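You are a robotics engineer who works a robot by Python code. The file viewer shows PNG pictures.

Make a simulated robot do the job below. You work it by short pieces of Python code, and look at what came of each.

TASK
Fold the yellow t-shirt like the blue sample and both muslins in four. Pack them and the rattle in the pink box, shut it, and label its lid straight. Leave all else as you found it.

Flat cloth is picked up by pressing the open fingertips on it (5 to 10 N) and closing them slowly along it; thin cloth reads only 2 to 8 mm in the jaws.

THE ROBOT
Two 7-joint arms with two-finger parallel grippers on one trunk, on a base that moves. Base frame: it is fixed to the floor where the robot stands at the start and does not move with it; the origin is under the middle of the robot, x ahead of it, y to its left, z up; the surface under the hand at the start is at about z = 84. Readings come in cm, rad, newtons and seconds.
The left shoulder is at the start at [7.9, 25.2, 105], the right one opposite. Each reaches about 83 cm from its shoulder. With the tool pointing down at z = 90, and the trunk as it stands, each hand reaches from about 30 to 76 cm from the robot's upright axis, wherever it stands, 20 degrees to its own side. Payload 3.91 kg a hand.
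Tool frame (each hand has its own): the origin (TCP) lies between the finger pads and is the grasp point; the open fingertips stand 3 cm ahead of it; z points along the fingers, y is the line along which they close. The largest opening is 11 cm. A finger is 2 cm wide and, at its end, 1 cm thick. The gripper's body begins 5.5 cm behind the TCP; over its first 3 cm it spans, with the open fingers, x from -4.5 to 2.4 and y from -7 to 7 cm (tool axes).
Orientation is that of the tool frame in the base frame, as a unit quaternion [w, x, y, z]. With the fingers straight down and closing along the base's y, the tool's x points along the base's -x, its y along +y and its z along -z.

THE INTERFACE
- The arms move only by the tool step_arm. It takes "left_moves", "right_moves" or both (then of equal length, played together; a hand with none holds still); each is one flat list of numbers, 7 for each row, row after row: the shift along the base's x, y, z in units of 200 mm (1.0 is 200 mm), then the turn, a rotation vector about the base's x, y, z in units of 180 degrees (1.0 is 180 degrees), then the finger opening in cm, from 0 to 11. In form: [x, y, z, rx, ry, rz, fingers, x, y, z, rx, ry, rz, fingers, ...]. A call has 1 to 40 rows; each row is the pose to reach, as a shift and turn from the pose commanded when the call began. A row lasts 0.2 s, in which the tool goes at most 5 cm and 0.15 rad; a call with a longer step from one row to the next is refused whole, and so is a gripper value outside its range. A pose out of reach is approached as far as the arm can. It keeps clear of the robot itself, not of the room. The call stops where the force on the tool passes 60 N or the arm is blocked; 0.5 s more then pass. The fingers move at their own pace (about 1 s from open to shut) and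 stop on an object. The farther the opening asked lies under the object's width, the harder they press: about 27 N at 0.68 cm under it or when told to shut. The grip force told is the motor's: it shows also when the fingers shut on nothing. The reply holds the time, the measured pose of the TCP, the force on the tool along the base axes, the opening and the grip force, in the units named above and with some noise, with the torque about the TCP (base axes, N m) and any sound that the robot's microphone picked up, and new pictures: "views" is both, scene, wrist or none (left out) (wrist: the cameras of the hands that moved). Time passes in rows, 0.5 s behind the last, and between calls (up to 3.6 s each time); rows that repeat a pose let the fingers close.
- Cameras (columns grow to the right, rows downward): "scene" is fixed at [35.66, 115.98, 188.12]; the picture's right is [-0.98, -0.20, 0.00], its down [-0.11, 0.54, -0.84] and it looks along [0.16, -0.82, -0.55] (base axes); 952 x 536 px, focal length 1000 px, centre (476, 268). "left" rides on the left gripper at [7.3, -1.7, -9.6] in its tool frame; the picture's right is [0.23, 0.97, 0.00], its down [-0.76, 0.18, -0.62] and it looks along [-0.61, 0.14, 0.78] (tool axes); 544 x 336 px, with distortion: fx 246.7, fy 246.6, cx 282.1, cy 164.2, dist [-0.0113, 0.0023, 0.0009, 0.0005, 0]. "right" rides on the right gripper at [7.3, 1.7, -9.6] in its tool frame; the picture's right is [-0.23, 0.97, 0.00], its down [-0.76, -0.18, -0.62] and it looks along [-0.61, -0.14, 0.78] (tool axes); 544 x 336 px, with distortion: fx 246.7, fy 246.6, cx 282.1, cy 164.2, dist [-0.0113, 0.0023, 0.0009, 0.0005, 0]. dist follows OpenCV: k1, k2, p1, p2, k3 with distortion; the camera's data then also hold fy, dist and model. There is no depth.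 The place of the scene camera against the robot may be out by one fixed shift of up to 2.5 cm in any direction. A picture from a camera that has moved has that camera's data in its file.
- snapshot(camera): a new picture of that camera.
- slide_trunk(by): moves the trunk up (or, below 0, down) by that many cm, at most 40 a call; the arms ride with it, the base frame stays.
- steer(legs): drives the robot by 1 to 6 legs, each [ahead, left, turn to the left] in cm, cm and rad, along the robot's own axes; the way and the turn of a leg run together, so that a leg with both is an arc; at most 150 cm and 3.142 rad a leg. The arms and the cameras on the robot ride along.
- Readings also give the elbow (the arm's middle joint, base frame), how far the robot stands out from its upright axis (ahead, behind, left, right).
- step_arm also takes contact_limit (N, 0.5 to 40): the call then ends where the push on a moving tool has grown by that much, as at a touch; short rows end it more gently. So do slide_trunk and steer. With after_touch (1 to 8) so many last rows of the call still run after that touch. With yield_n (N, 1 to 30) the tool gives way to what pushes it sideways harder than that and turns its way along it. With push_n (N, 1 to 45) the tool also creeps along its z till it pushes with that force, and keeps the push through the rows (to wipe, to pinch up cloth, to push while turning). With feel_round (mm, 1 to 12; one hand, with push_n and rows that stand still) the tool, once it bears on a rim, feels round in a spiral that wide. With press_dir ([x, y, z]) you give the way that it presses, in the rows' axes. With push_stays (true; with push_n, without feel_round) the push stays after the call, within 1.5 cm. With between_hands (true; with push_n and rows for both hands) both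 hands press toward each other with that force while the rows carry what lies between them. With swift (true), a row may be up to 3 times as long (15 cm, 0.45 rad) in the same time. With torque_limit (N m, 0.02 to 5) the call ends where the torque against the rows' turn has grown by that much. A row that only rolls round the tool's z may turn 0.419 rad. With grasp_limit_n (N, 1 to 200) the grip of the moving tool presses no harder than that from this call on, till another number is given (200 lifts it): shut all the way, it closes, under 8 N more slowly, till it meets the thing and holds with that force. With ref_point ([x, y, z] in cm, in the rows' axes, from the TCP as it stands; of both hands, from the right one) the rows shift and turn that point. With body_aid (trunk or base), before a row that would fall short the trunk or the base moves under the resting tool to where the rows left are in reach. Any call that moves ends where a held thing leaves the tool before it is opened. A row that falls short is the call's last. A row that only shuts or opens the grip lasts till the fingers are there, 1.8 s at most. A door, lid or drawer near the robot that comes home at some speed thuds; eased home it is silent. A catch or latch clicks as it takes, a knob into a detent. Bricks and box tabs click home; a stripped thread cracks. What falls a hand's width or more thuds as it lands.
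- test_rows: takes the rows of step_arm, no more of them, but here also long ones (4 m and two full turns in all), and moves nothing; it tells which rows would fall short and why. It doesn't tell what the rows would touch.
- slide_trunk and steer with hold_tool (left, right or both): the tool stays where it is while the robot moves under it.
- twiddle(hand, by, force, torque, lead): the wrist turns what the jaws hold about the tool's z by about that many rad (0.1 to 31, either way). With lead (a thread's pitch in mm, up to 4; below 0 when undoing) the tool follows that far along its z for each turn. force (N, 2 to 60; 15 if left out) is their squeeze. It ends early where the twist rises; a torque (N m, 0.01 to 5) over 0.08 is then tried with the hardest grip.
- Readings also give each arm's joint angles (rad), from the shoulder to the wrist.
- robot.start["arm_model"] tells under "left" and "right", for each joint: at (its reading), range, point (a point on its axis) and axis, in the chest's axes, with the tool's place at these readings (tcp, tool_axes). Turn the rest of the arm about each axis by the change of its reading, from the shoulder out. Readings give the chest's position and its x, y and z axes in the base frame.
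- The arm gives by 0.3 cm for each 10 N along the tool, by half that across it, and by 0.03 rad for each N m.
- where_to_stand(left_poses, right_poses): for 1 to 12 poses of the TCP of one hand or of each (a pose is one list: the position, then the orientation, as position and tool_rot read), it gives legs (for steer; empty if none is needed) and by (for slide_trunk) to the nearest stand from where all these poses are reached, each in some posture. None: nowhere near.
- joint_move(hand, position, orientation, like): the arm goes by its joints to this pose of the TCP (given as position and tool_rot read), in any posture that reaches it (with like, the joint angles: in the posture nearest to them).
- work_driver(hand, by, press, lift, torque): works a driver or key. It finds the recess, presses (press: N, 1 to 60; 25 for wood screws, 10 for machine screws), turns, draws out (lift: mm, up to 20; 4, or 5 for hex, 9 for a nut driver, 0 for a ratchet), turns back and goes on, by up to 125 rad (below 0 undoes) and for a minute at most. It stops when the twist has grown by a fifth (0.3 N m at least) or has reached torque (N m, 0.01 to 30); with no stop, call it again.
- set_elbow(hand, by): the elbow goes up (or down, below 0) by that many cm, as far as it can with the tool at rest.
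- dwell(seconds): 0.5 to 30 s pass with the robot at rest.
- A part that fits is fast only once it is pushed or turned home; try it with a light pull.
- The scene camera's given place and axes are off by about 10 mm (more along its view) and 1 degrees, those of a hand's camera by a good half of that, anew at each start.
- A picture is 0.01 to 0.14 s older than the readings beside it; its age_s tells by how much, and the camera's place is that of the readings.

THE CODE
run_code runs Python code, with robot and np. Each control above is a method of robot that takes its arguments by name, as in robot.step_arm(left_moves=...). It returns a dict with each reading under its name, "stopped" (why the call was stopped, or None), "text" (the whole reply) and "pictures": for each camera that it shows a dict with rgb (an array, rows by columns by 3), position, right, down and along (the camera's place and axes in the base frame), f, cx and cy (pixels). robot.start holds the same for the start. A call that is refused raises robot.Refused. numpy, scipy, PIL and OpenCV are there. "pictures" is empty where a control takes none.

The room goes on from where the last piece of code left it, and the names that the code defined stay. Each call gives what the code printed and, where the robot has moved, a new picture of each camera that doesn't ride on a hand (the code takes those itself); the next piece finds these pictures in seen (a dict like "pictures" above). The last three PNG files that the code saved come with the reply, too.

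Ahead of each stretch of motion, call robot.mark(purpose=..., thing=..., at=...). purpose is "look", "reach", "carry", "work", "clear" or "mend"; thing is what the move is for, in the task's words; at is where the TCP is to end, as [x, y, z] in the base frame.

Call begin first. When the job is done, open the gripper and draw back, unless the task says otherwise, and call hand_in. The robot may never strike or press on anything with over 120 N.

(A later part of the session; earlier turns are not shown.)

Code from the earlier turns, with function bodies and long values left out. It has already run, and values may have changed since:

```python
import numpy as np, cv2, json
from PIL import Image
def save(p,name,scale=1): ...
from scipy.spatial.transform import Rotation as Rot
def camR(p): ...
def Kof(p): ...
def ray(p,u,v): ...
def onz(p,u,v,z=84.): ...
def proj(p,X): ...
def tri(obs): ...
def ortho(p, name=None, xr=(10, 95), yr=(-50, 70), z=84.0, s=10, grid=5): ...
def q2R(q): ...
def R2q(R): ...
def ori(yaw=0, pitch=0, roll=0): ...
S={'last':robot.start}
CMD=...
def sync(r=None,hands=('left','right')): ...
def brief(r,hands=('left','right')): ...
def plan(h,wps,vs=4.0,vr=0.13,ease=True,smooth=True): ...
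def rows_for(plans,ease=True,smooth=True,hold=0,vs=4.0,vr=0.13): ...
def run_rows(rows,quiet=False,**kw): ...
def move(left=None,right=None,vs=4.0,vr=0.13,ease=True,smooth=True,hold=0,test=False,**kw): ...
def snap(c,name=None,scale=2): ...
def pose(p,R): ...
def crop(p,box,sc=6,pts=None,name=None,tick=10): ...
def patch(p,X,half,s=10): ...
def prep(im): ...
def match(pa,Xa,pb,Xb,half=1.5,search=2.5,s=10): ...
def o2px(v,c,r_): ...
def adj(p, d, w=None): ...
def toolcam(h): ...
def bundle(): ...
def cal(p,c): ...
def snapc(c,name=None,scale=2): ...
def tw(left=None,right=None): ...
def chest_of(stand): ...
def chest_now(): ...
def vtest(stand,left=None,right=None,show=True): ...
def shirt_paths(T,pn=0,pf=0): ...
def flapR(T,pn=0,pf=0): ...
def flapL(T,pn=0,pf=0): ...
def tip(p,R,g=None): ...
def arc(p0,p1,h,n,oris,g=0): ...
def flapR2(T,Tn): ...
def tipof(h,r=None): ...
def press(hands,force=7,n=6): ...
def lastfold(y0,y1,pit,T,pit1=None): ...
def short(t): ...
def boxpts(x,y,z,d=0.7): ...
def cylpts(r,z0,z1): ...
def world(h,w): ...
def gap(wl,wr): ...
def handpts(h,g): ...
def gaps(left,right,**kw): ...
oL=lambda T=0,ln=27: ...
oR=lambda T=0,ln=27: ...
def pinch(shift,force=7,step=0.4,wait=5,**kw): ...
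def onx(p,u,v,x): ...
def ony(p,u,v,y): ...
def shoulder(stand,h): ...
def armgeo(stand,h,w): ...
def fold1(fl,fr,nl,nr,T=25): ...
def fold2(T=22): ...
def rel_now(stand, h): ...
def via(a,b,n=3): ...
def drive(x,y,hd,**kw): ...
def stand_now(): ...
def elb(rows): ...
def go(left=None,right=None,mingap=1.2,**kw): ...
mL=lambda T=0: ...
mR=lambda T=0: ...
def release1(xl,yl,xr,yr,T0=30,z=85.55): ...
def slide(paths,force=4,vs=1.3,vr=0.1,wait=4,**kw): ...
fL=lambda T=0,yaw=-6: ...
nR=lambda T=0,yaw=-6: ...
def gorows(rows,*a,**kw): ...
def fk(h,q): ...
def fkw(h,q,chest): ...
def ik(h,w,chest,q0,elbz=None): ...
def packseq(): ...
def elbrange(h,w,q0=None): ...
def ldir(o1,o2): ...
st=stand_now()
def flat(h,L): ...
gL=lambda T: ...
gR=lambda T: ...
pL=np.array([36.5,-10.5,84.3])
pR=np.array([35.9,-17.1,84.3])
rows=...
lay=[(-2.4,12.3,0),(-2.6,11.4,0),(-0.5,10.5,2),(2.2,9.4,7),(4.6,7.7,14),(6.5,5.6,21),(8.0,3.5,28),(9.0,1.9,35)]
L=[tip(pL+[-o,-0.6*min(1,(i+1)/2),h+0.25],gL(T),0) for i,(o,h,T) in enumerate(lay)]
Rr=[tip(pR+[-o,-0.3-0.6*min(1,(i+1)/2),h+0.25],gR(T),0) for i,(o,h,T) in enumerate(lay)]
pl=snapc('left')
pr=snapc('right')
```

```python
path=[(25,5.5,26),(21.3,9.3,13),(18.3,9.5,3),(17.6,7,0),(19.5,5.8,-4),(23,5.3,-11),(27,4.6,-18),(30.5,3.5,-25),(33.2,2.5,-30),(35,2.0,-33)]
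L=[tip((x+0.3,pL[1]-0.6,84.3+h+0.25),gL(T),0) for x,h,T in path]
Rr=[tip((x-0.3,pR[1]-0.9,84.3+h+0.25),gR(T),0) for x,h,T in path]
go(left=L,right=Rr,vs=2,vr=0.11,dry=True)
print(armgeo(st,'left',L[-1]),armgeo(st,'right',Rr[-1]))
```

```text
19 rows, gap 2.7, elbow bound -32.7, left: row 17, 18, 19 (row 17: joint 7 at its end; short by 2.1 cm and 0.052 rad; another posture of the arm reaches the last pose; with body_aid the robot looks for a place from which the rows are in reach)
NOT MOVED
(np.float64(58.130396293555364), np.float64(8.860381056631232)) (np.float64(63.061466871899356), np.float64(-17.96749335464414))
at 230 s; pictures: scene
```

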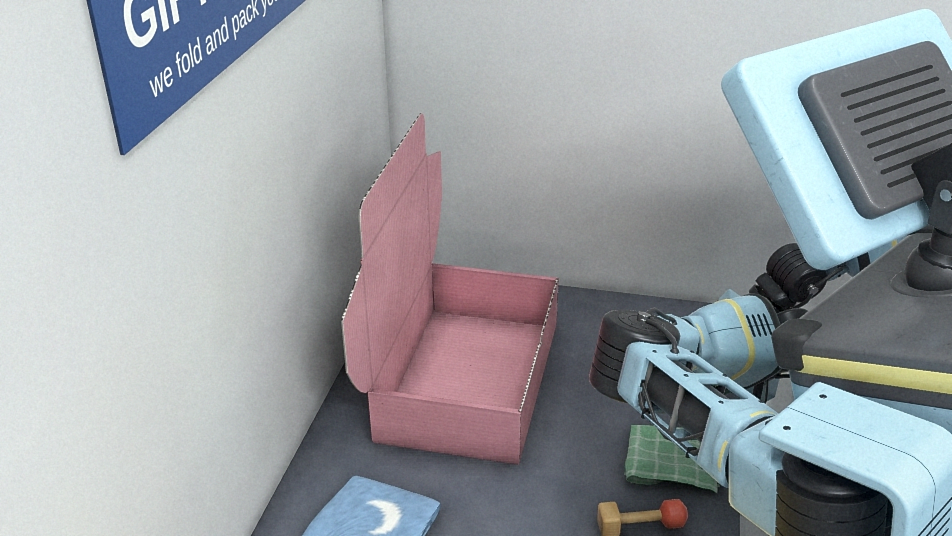

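```python
path=[(25,5.5,26),(21.3,9.3,13),(18.3,9.5,3),(17.6,7,0),(19.5,5.8,-4),(23,5.3,-10),(27,4.6,-16),(30.5,3.5,-22),(33.2,2.5,-26),(35,2.0,-29)]
def pair(x,h,T,dy):
    c=np.array([x,-14.55,84.55+h]);Q=Rot.from_euler('z',dy,degrees=True)
    return tip(c+Q.apply([0.3,3.45,0]),Q*gL(T),0),tip(c+Q.apply([-0.3,-3.45,0]),Q*gR(T),0)
W=[pair(x,h,T,min(9,1.5*(i+1))) for i,(x,h,T) in enumerate(path)]
L=[w[0] for w in W];Rr=[w[1] for w in W]
robot.mark(purpose='mend',thing='grey muslin',at=[float(v) for v in L[-1][0]])
go(left=L,right=Rr,vs=1.8,vr=0.11,quiet=True);brief(S['last'])
ps=snapc('scene','s.png');pl=snapc('left'); pr=snapc('right')
crop(pl,(60,0,440,230),4,name='l.png');crop(pr,(130,0,500,230),4,name='r.png');
```

```text
21 rows, gap 2.7, elbow bound -32.7, every row is in reach
t 234.4 stopped: None
  left p [36.07, -10.2, 88.73] z [-0.46 -0.27 -0.85] y [ 0.87  0.06 -0.49] F [-0.2, -1.5, 0.4] w 0.8 gf 16.0 elb [44.4, 25.79, 105.09]
  right p [36.59, -18.66, 88.75] z [-0.5   0.2  -0.85] y [-0.87 -0.08  0.49] F [-0.4, 0.8, -0.3] w 0.25 gf 26.9 elb [17.2, -17.0, 114.49]
  > left joints allow a turn about the tool's z of: [0.0, -5.934]
  > right joints allow a turn about the tool's z of: [1.571, -4.363]
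at 234 s; pictures: scene, s.png, l.png, r.png
```

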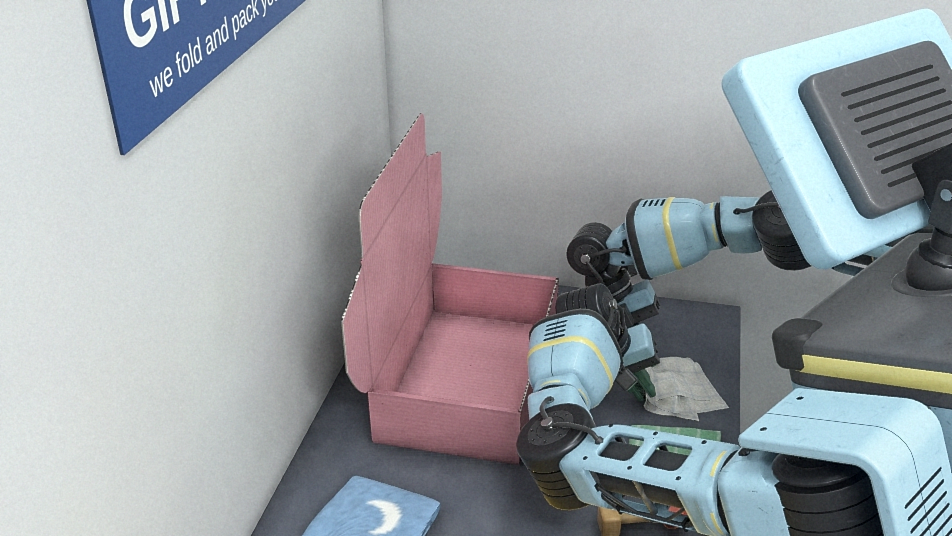

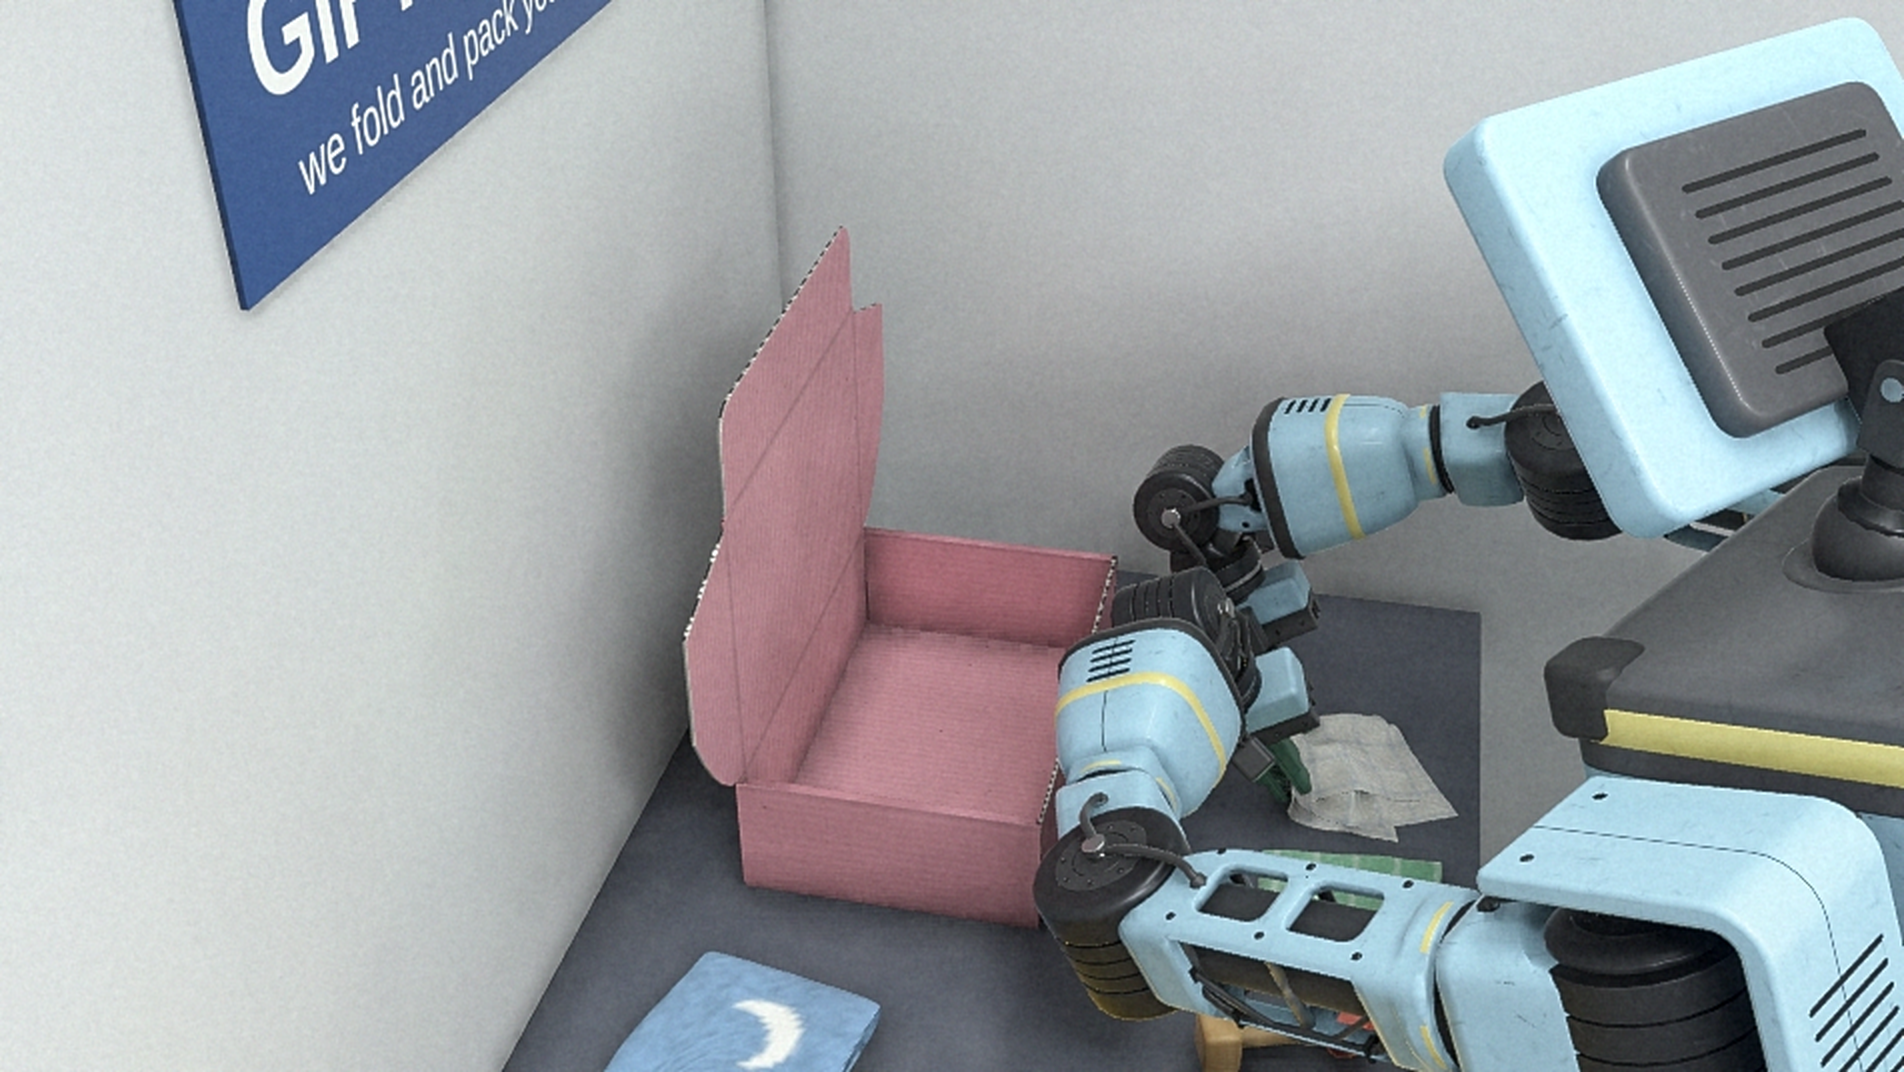

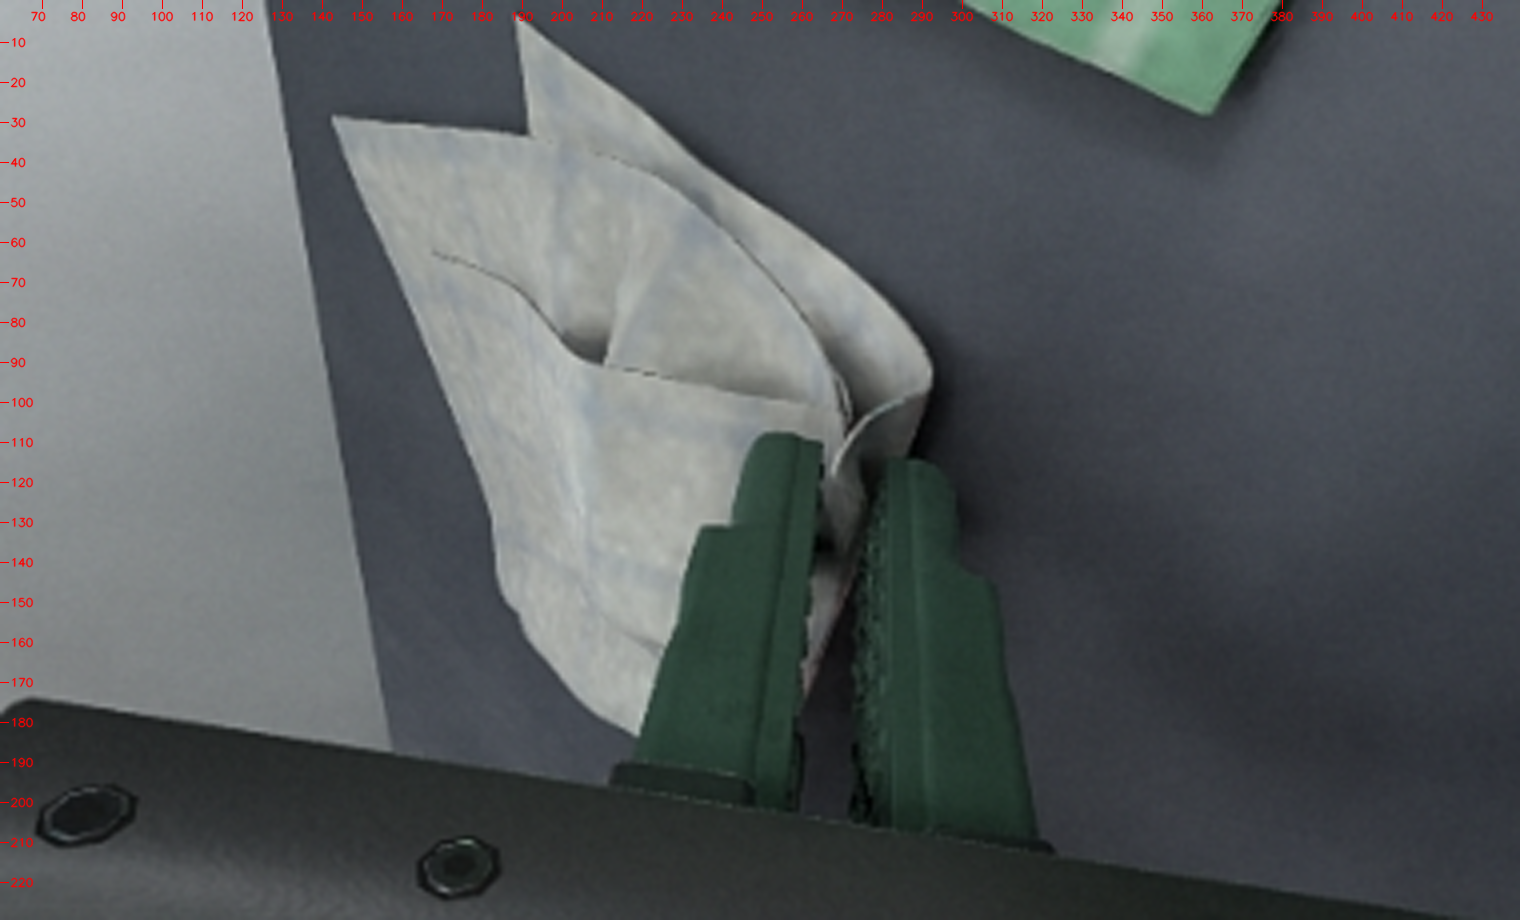

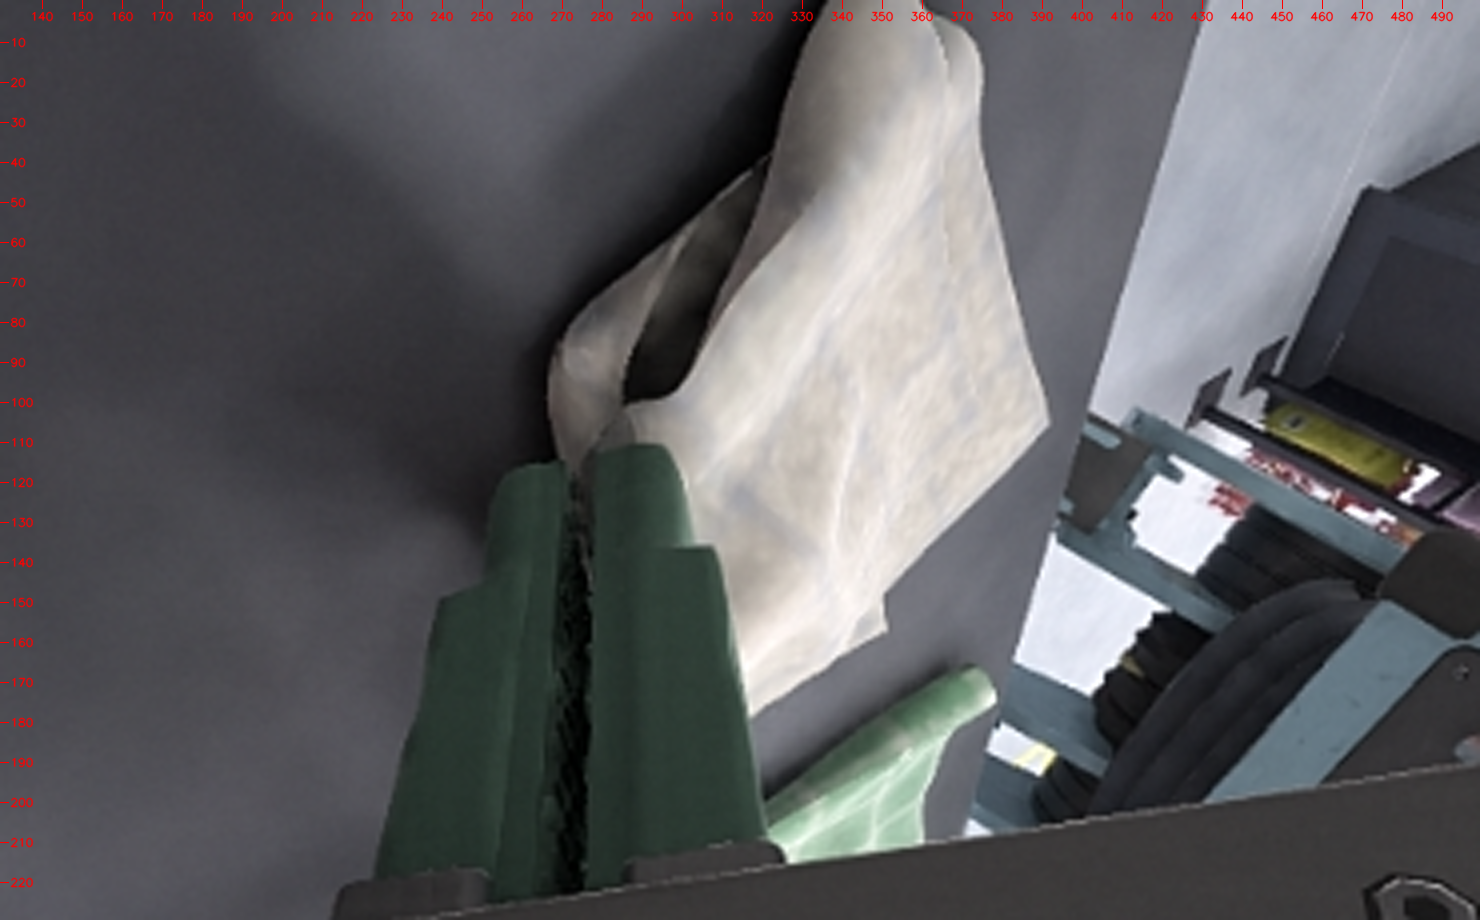

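```python
ims=[ortho(p,None,(20,42),(-26,-4),84.6,28,2) for p in(ps,pl,pr)]
Image.fromarray(np.hstack(ims)).save('c.png');print(tipof('left'),tipof('right'))
crop(ps,(630,345,740,430),12,name='d.png');
```

```text
[ 34.69201956 -11.01775947  86.19377458] [ 35.10278941 -18.06560252  86.21329026]
at 234 s; pictures: c.png, d.png
```

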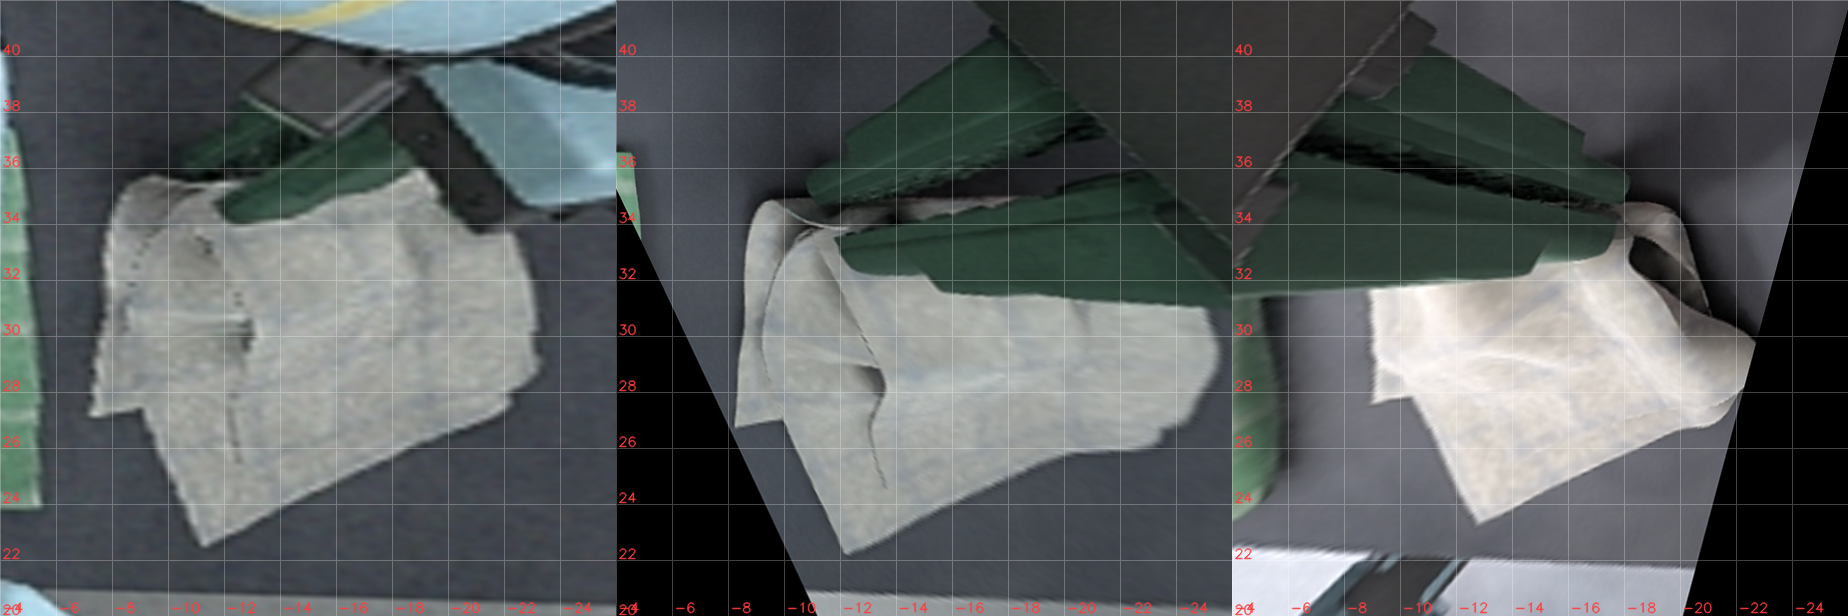

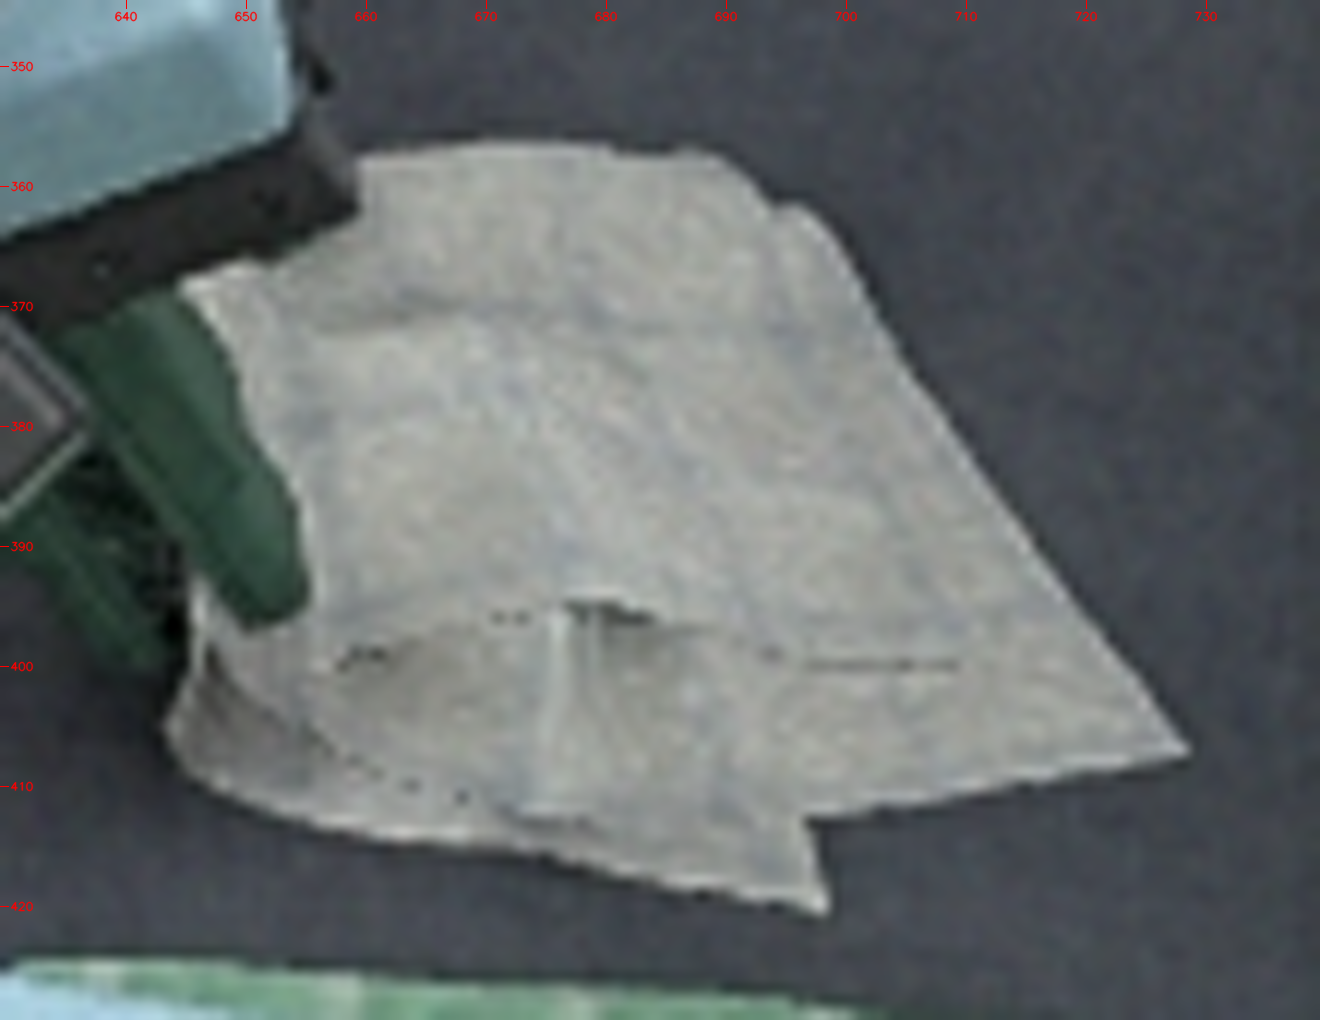

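```python
W=[pair(35.3,6,-17,8),pair(36.3,13,0,5)]
robot.mark(purpose='mend',thing='grey muslin',at=[float(v) for v in W[-1][0][0]])
go(left=[w[0] for w in W],right=[w[1] for w in W],vs=2.2,vr=0.11,quiet=True);brief(S['last'])
ps=snapc('scene','s.png');pl=snapc('left'); pr=snapc('right')
crop(pl,(120,0,430,200),4,name='l.png');crop(pr,(120,0,430,200),4,name='r.png');
```

```text
7 rows, gap 2.7, elbow bound -28.4, every row is in reach
t 236.2 stopped: None
  left p [36.38, -10.29, 100.1] z [-0.01 -0.24 -0.97] y [ 1.    0.   -0.01] F [-0.2, -0.7, -0.1] w 0.8 gf 16.1 elb [45.89, 23.4, 114.92]
  right p [36.27, -18.73, 100.07] z [-0.02  0.24 -0.97] y [-1.   -0.02  0.01] F [0.1, 0.6, -0.6] w 0.25 gf 27.0 elb [6.5, -26.9, 124.9]
  > left joints allow a turn about the tool's z of: [0.175, -6.109]
  > right joints allow a turn about the tool's z of: [1.571, -4.712]
at 237 s; pictures: scene, s.png, l.png, r.png
```

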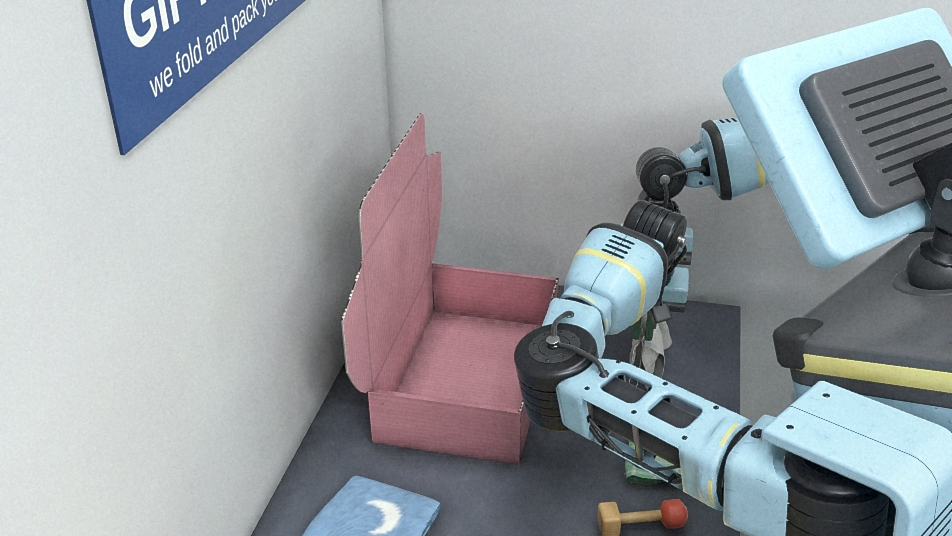

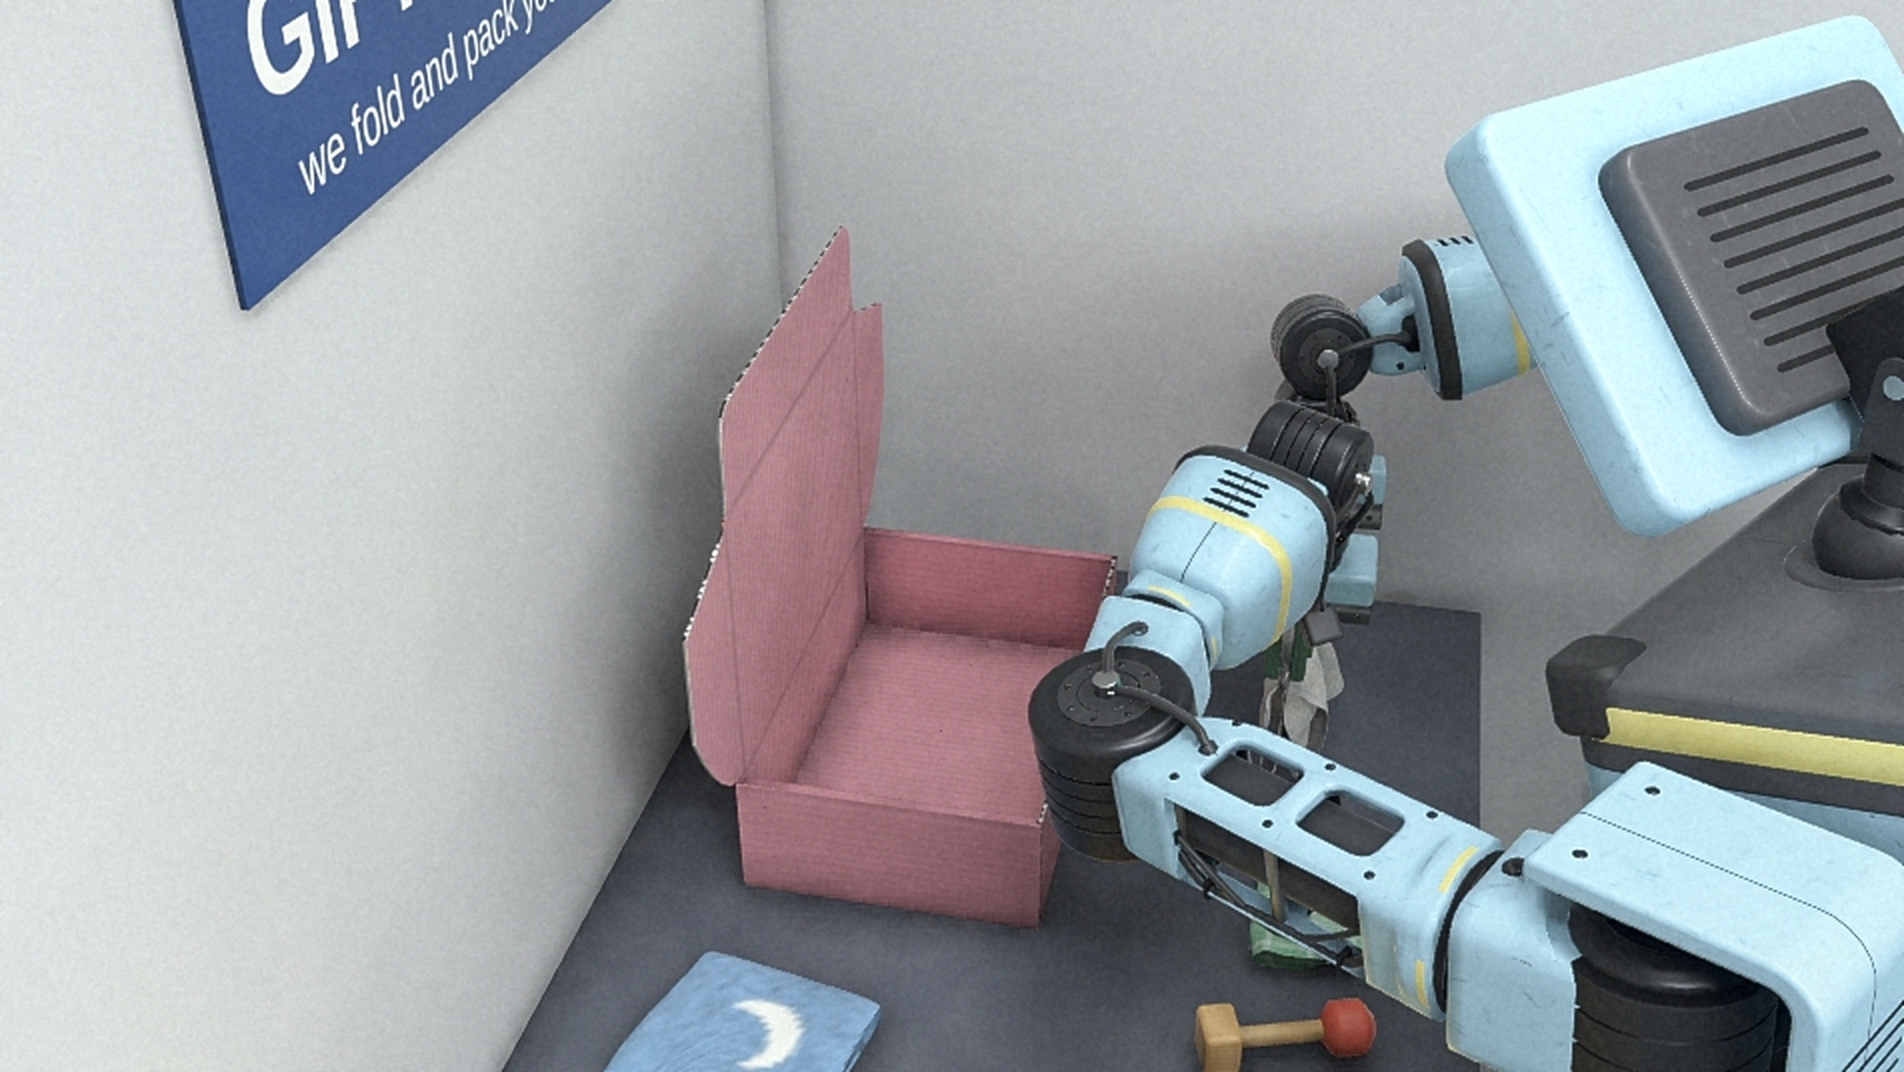

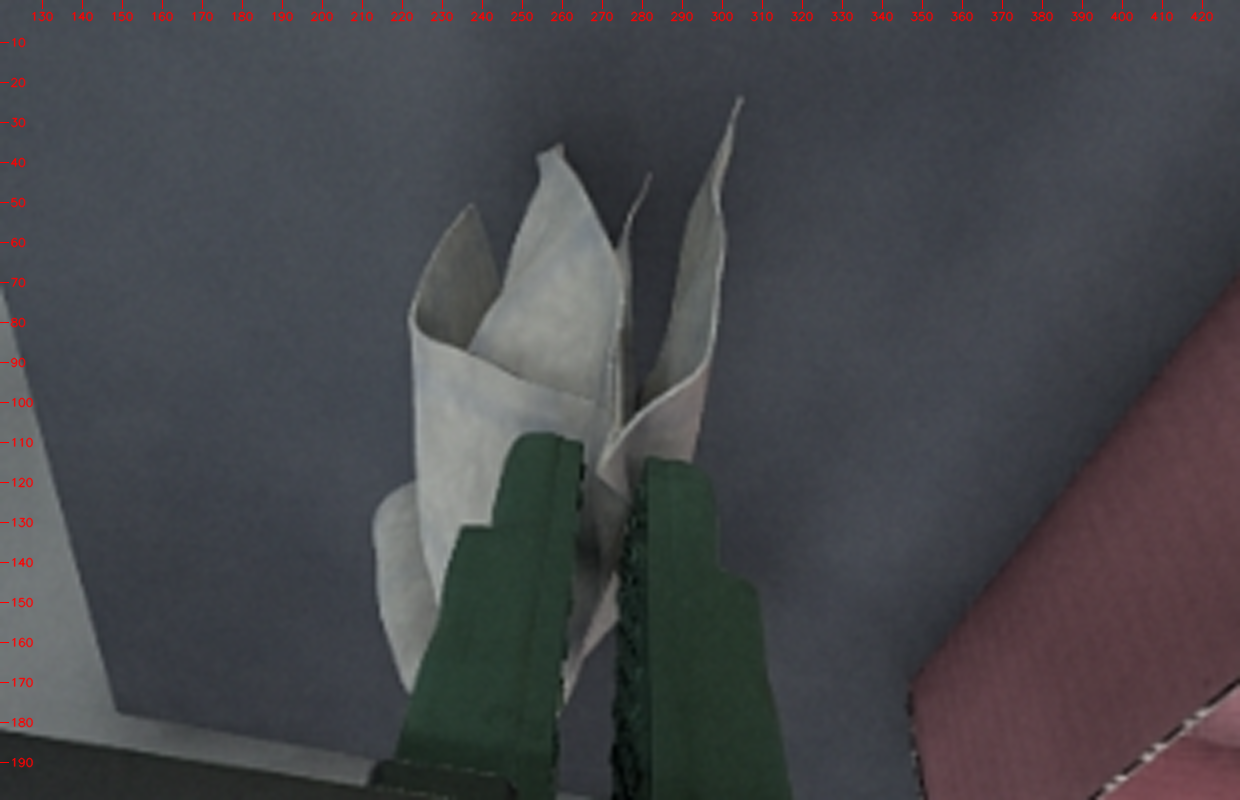

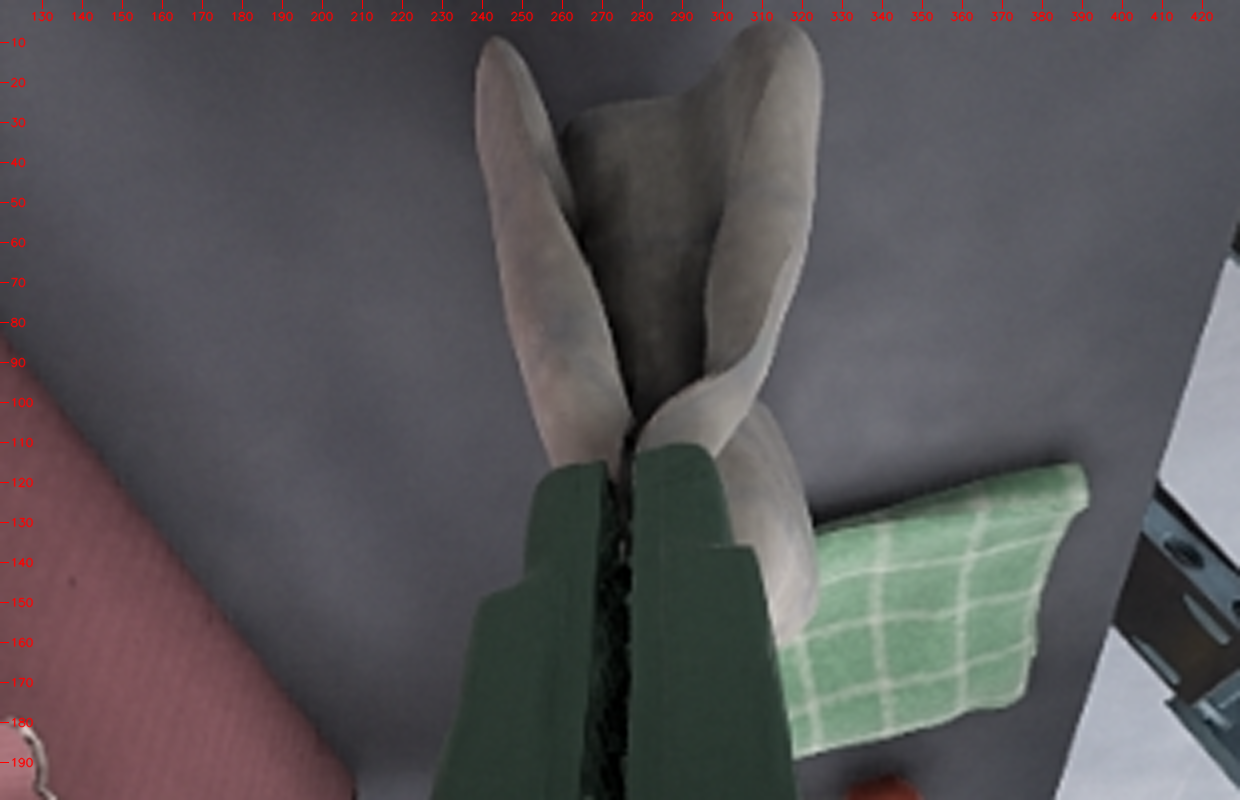

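```python
tl,tr=tipof('left'),tipof('right')
L=[tip(tl+[0,0.5,0.8],ori(-90,14),0),tip((38,-8,103),ori(-72,10),0),tip((41,-8,109),ori(-48,6),0),tip((43,-8.5,112),ori(-24,3),0),tip((43,-9,113),ori(-8,0),0),tip((43,-9,113),ori(0,0),0)]
Rr=[tip(tr+[0,-2.5,2.5],ori(-262,12),3),tip((33,-24,103),ori(-210,5),3.4),tip((30,-25,105),ori(-150,0),3.4),tip((28,-23,106),ori(-95,8),3.4),tip((28,-17,106.5),ori(-42,26),3.4),tip((29,-11,107),ori(0,48),3.4)]
rows=rows_for({'left':plan('left',L,3,0.145),'right':plan('right',Rr,3,0.145)})
c=CMD['right']
pre={'left':[(CMD['left']['p'],CMD['left']['R'],0)]*2,'right':[(c['p'],c['R'],g) for g in(1.5,2.5)]}
rows={h:pre[h]+[(p,R,max(g,3.0) if h=='right' else g) for p,R,g in rows[h]] for h in rows}
gorows(rows,dry=True)
```

```text
37 rows, gap 2.7, elbow bound -32.6, every row is in reach
NOT MOVED
at 237 s; pictures: scene
```

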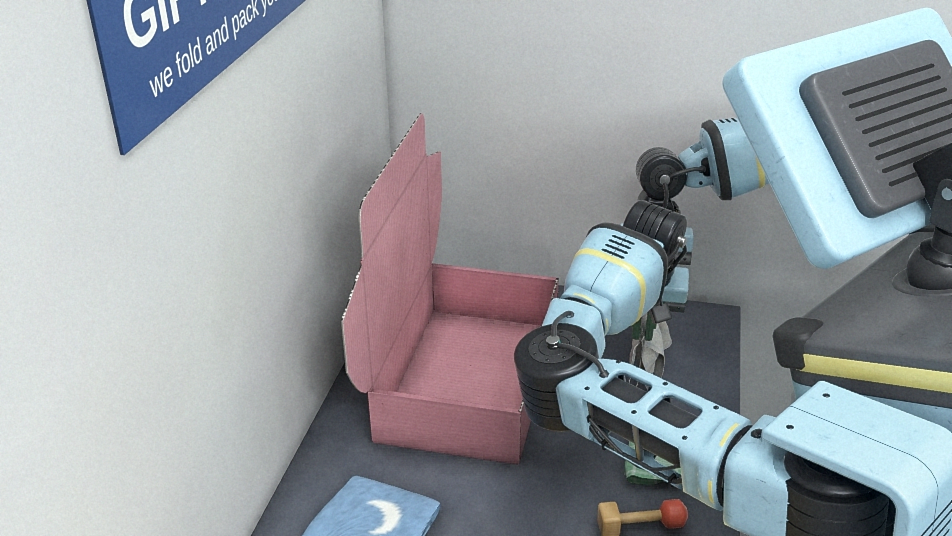

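```python
robot.mark(purpose='mend',thing='grey muslin',at=[26.8,-11,109])
k=12
gorows({h:rows[h][:k] for h in rows},quiet=True);brief(S['last']);print(tipof('left'),tipof('right'))
rest={h:rows[h][k:] for h in rows}
ps=snapc('scene','s.png');pl=snapc('left','l.png'); pr=snapc('right','r.png')
```

```text
12 rows, gap 2.7, elbow bound -29.7, every row is in reach
t 240.3 stopped: None
  left p [38.63, -7.41, 107.39] z [ 0.05 -0.14 -0.99] y [ 0.91  0.42 -0.01] F [0.1, 0.0, -0.6] w 0.8 gf 15.4 elb [46.51, 23.88, 118.9]
  right p [32.18, -24.54, 106.31] z [-0.06  0.02 -1.  ] y [-0.22 -0.97 -0.  ] F [-0.4, 0.0, -0.4] w 3.25 gf 0.0 elb [2.69, -28.42, 127.12]
  > left joints allow a turn about the tool's z of: [0.698, -5.411]
  > right joints allow a turn about the tool's z of: [2.793, -3.491]
[ 38.78702456  -7.84321633 104.42560008] [ 32.01055446 -24.49053237 103.31519764]
at 241 s; pictures: scene, s.png, l.png, r.png
```

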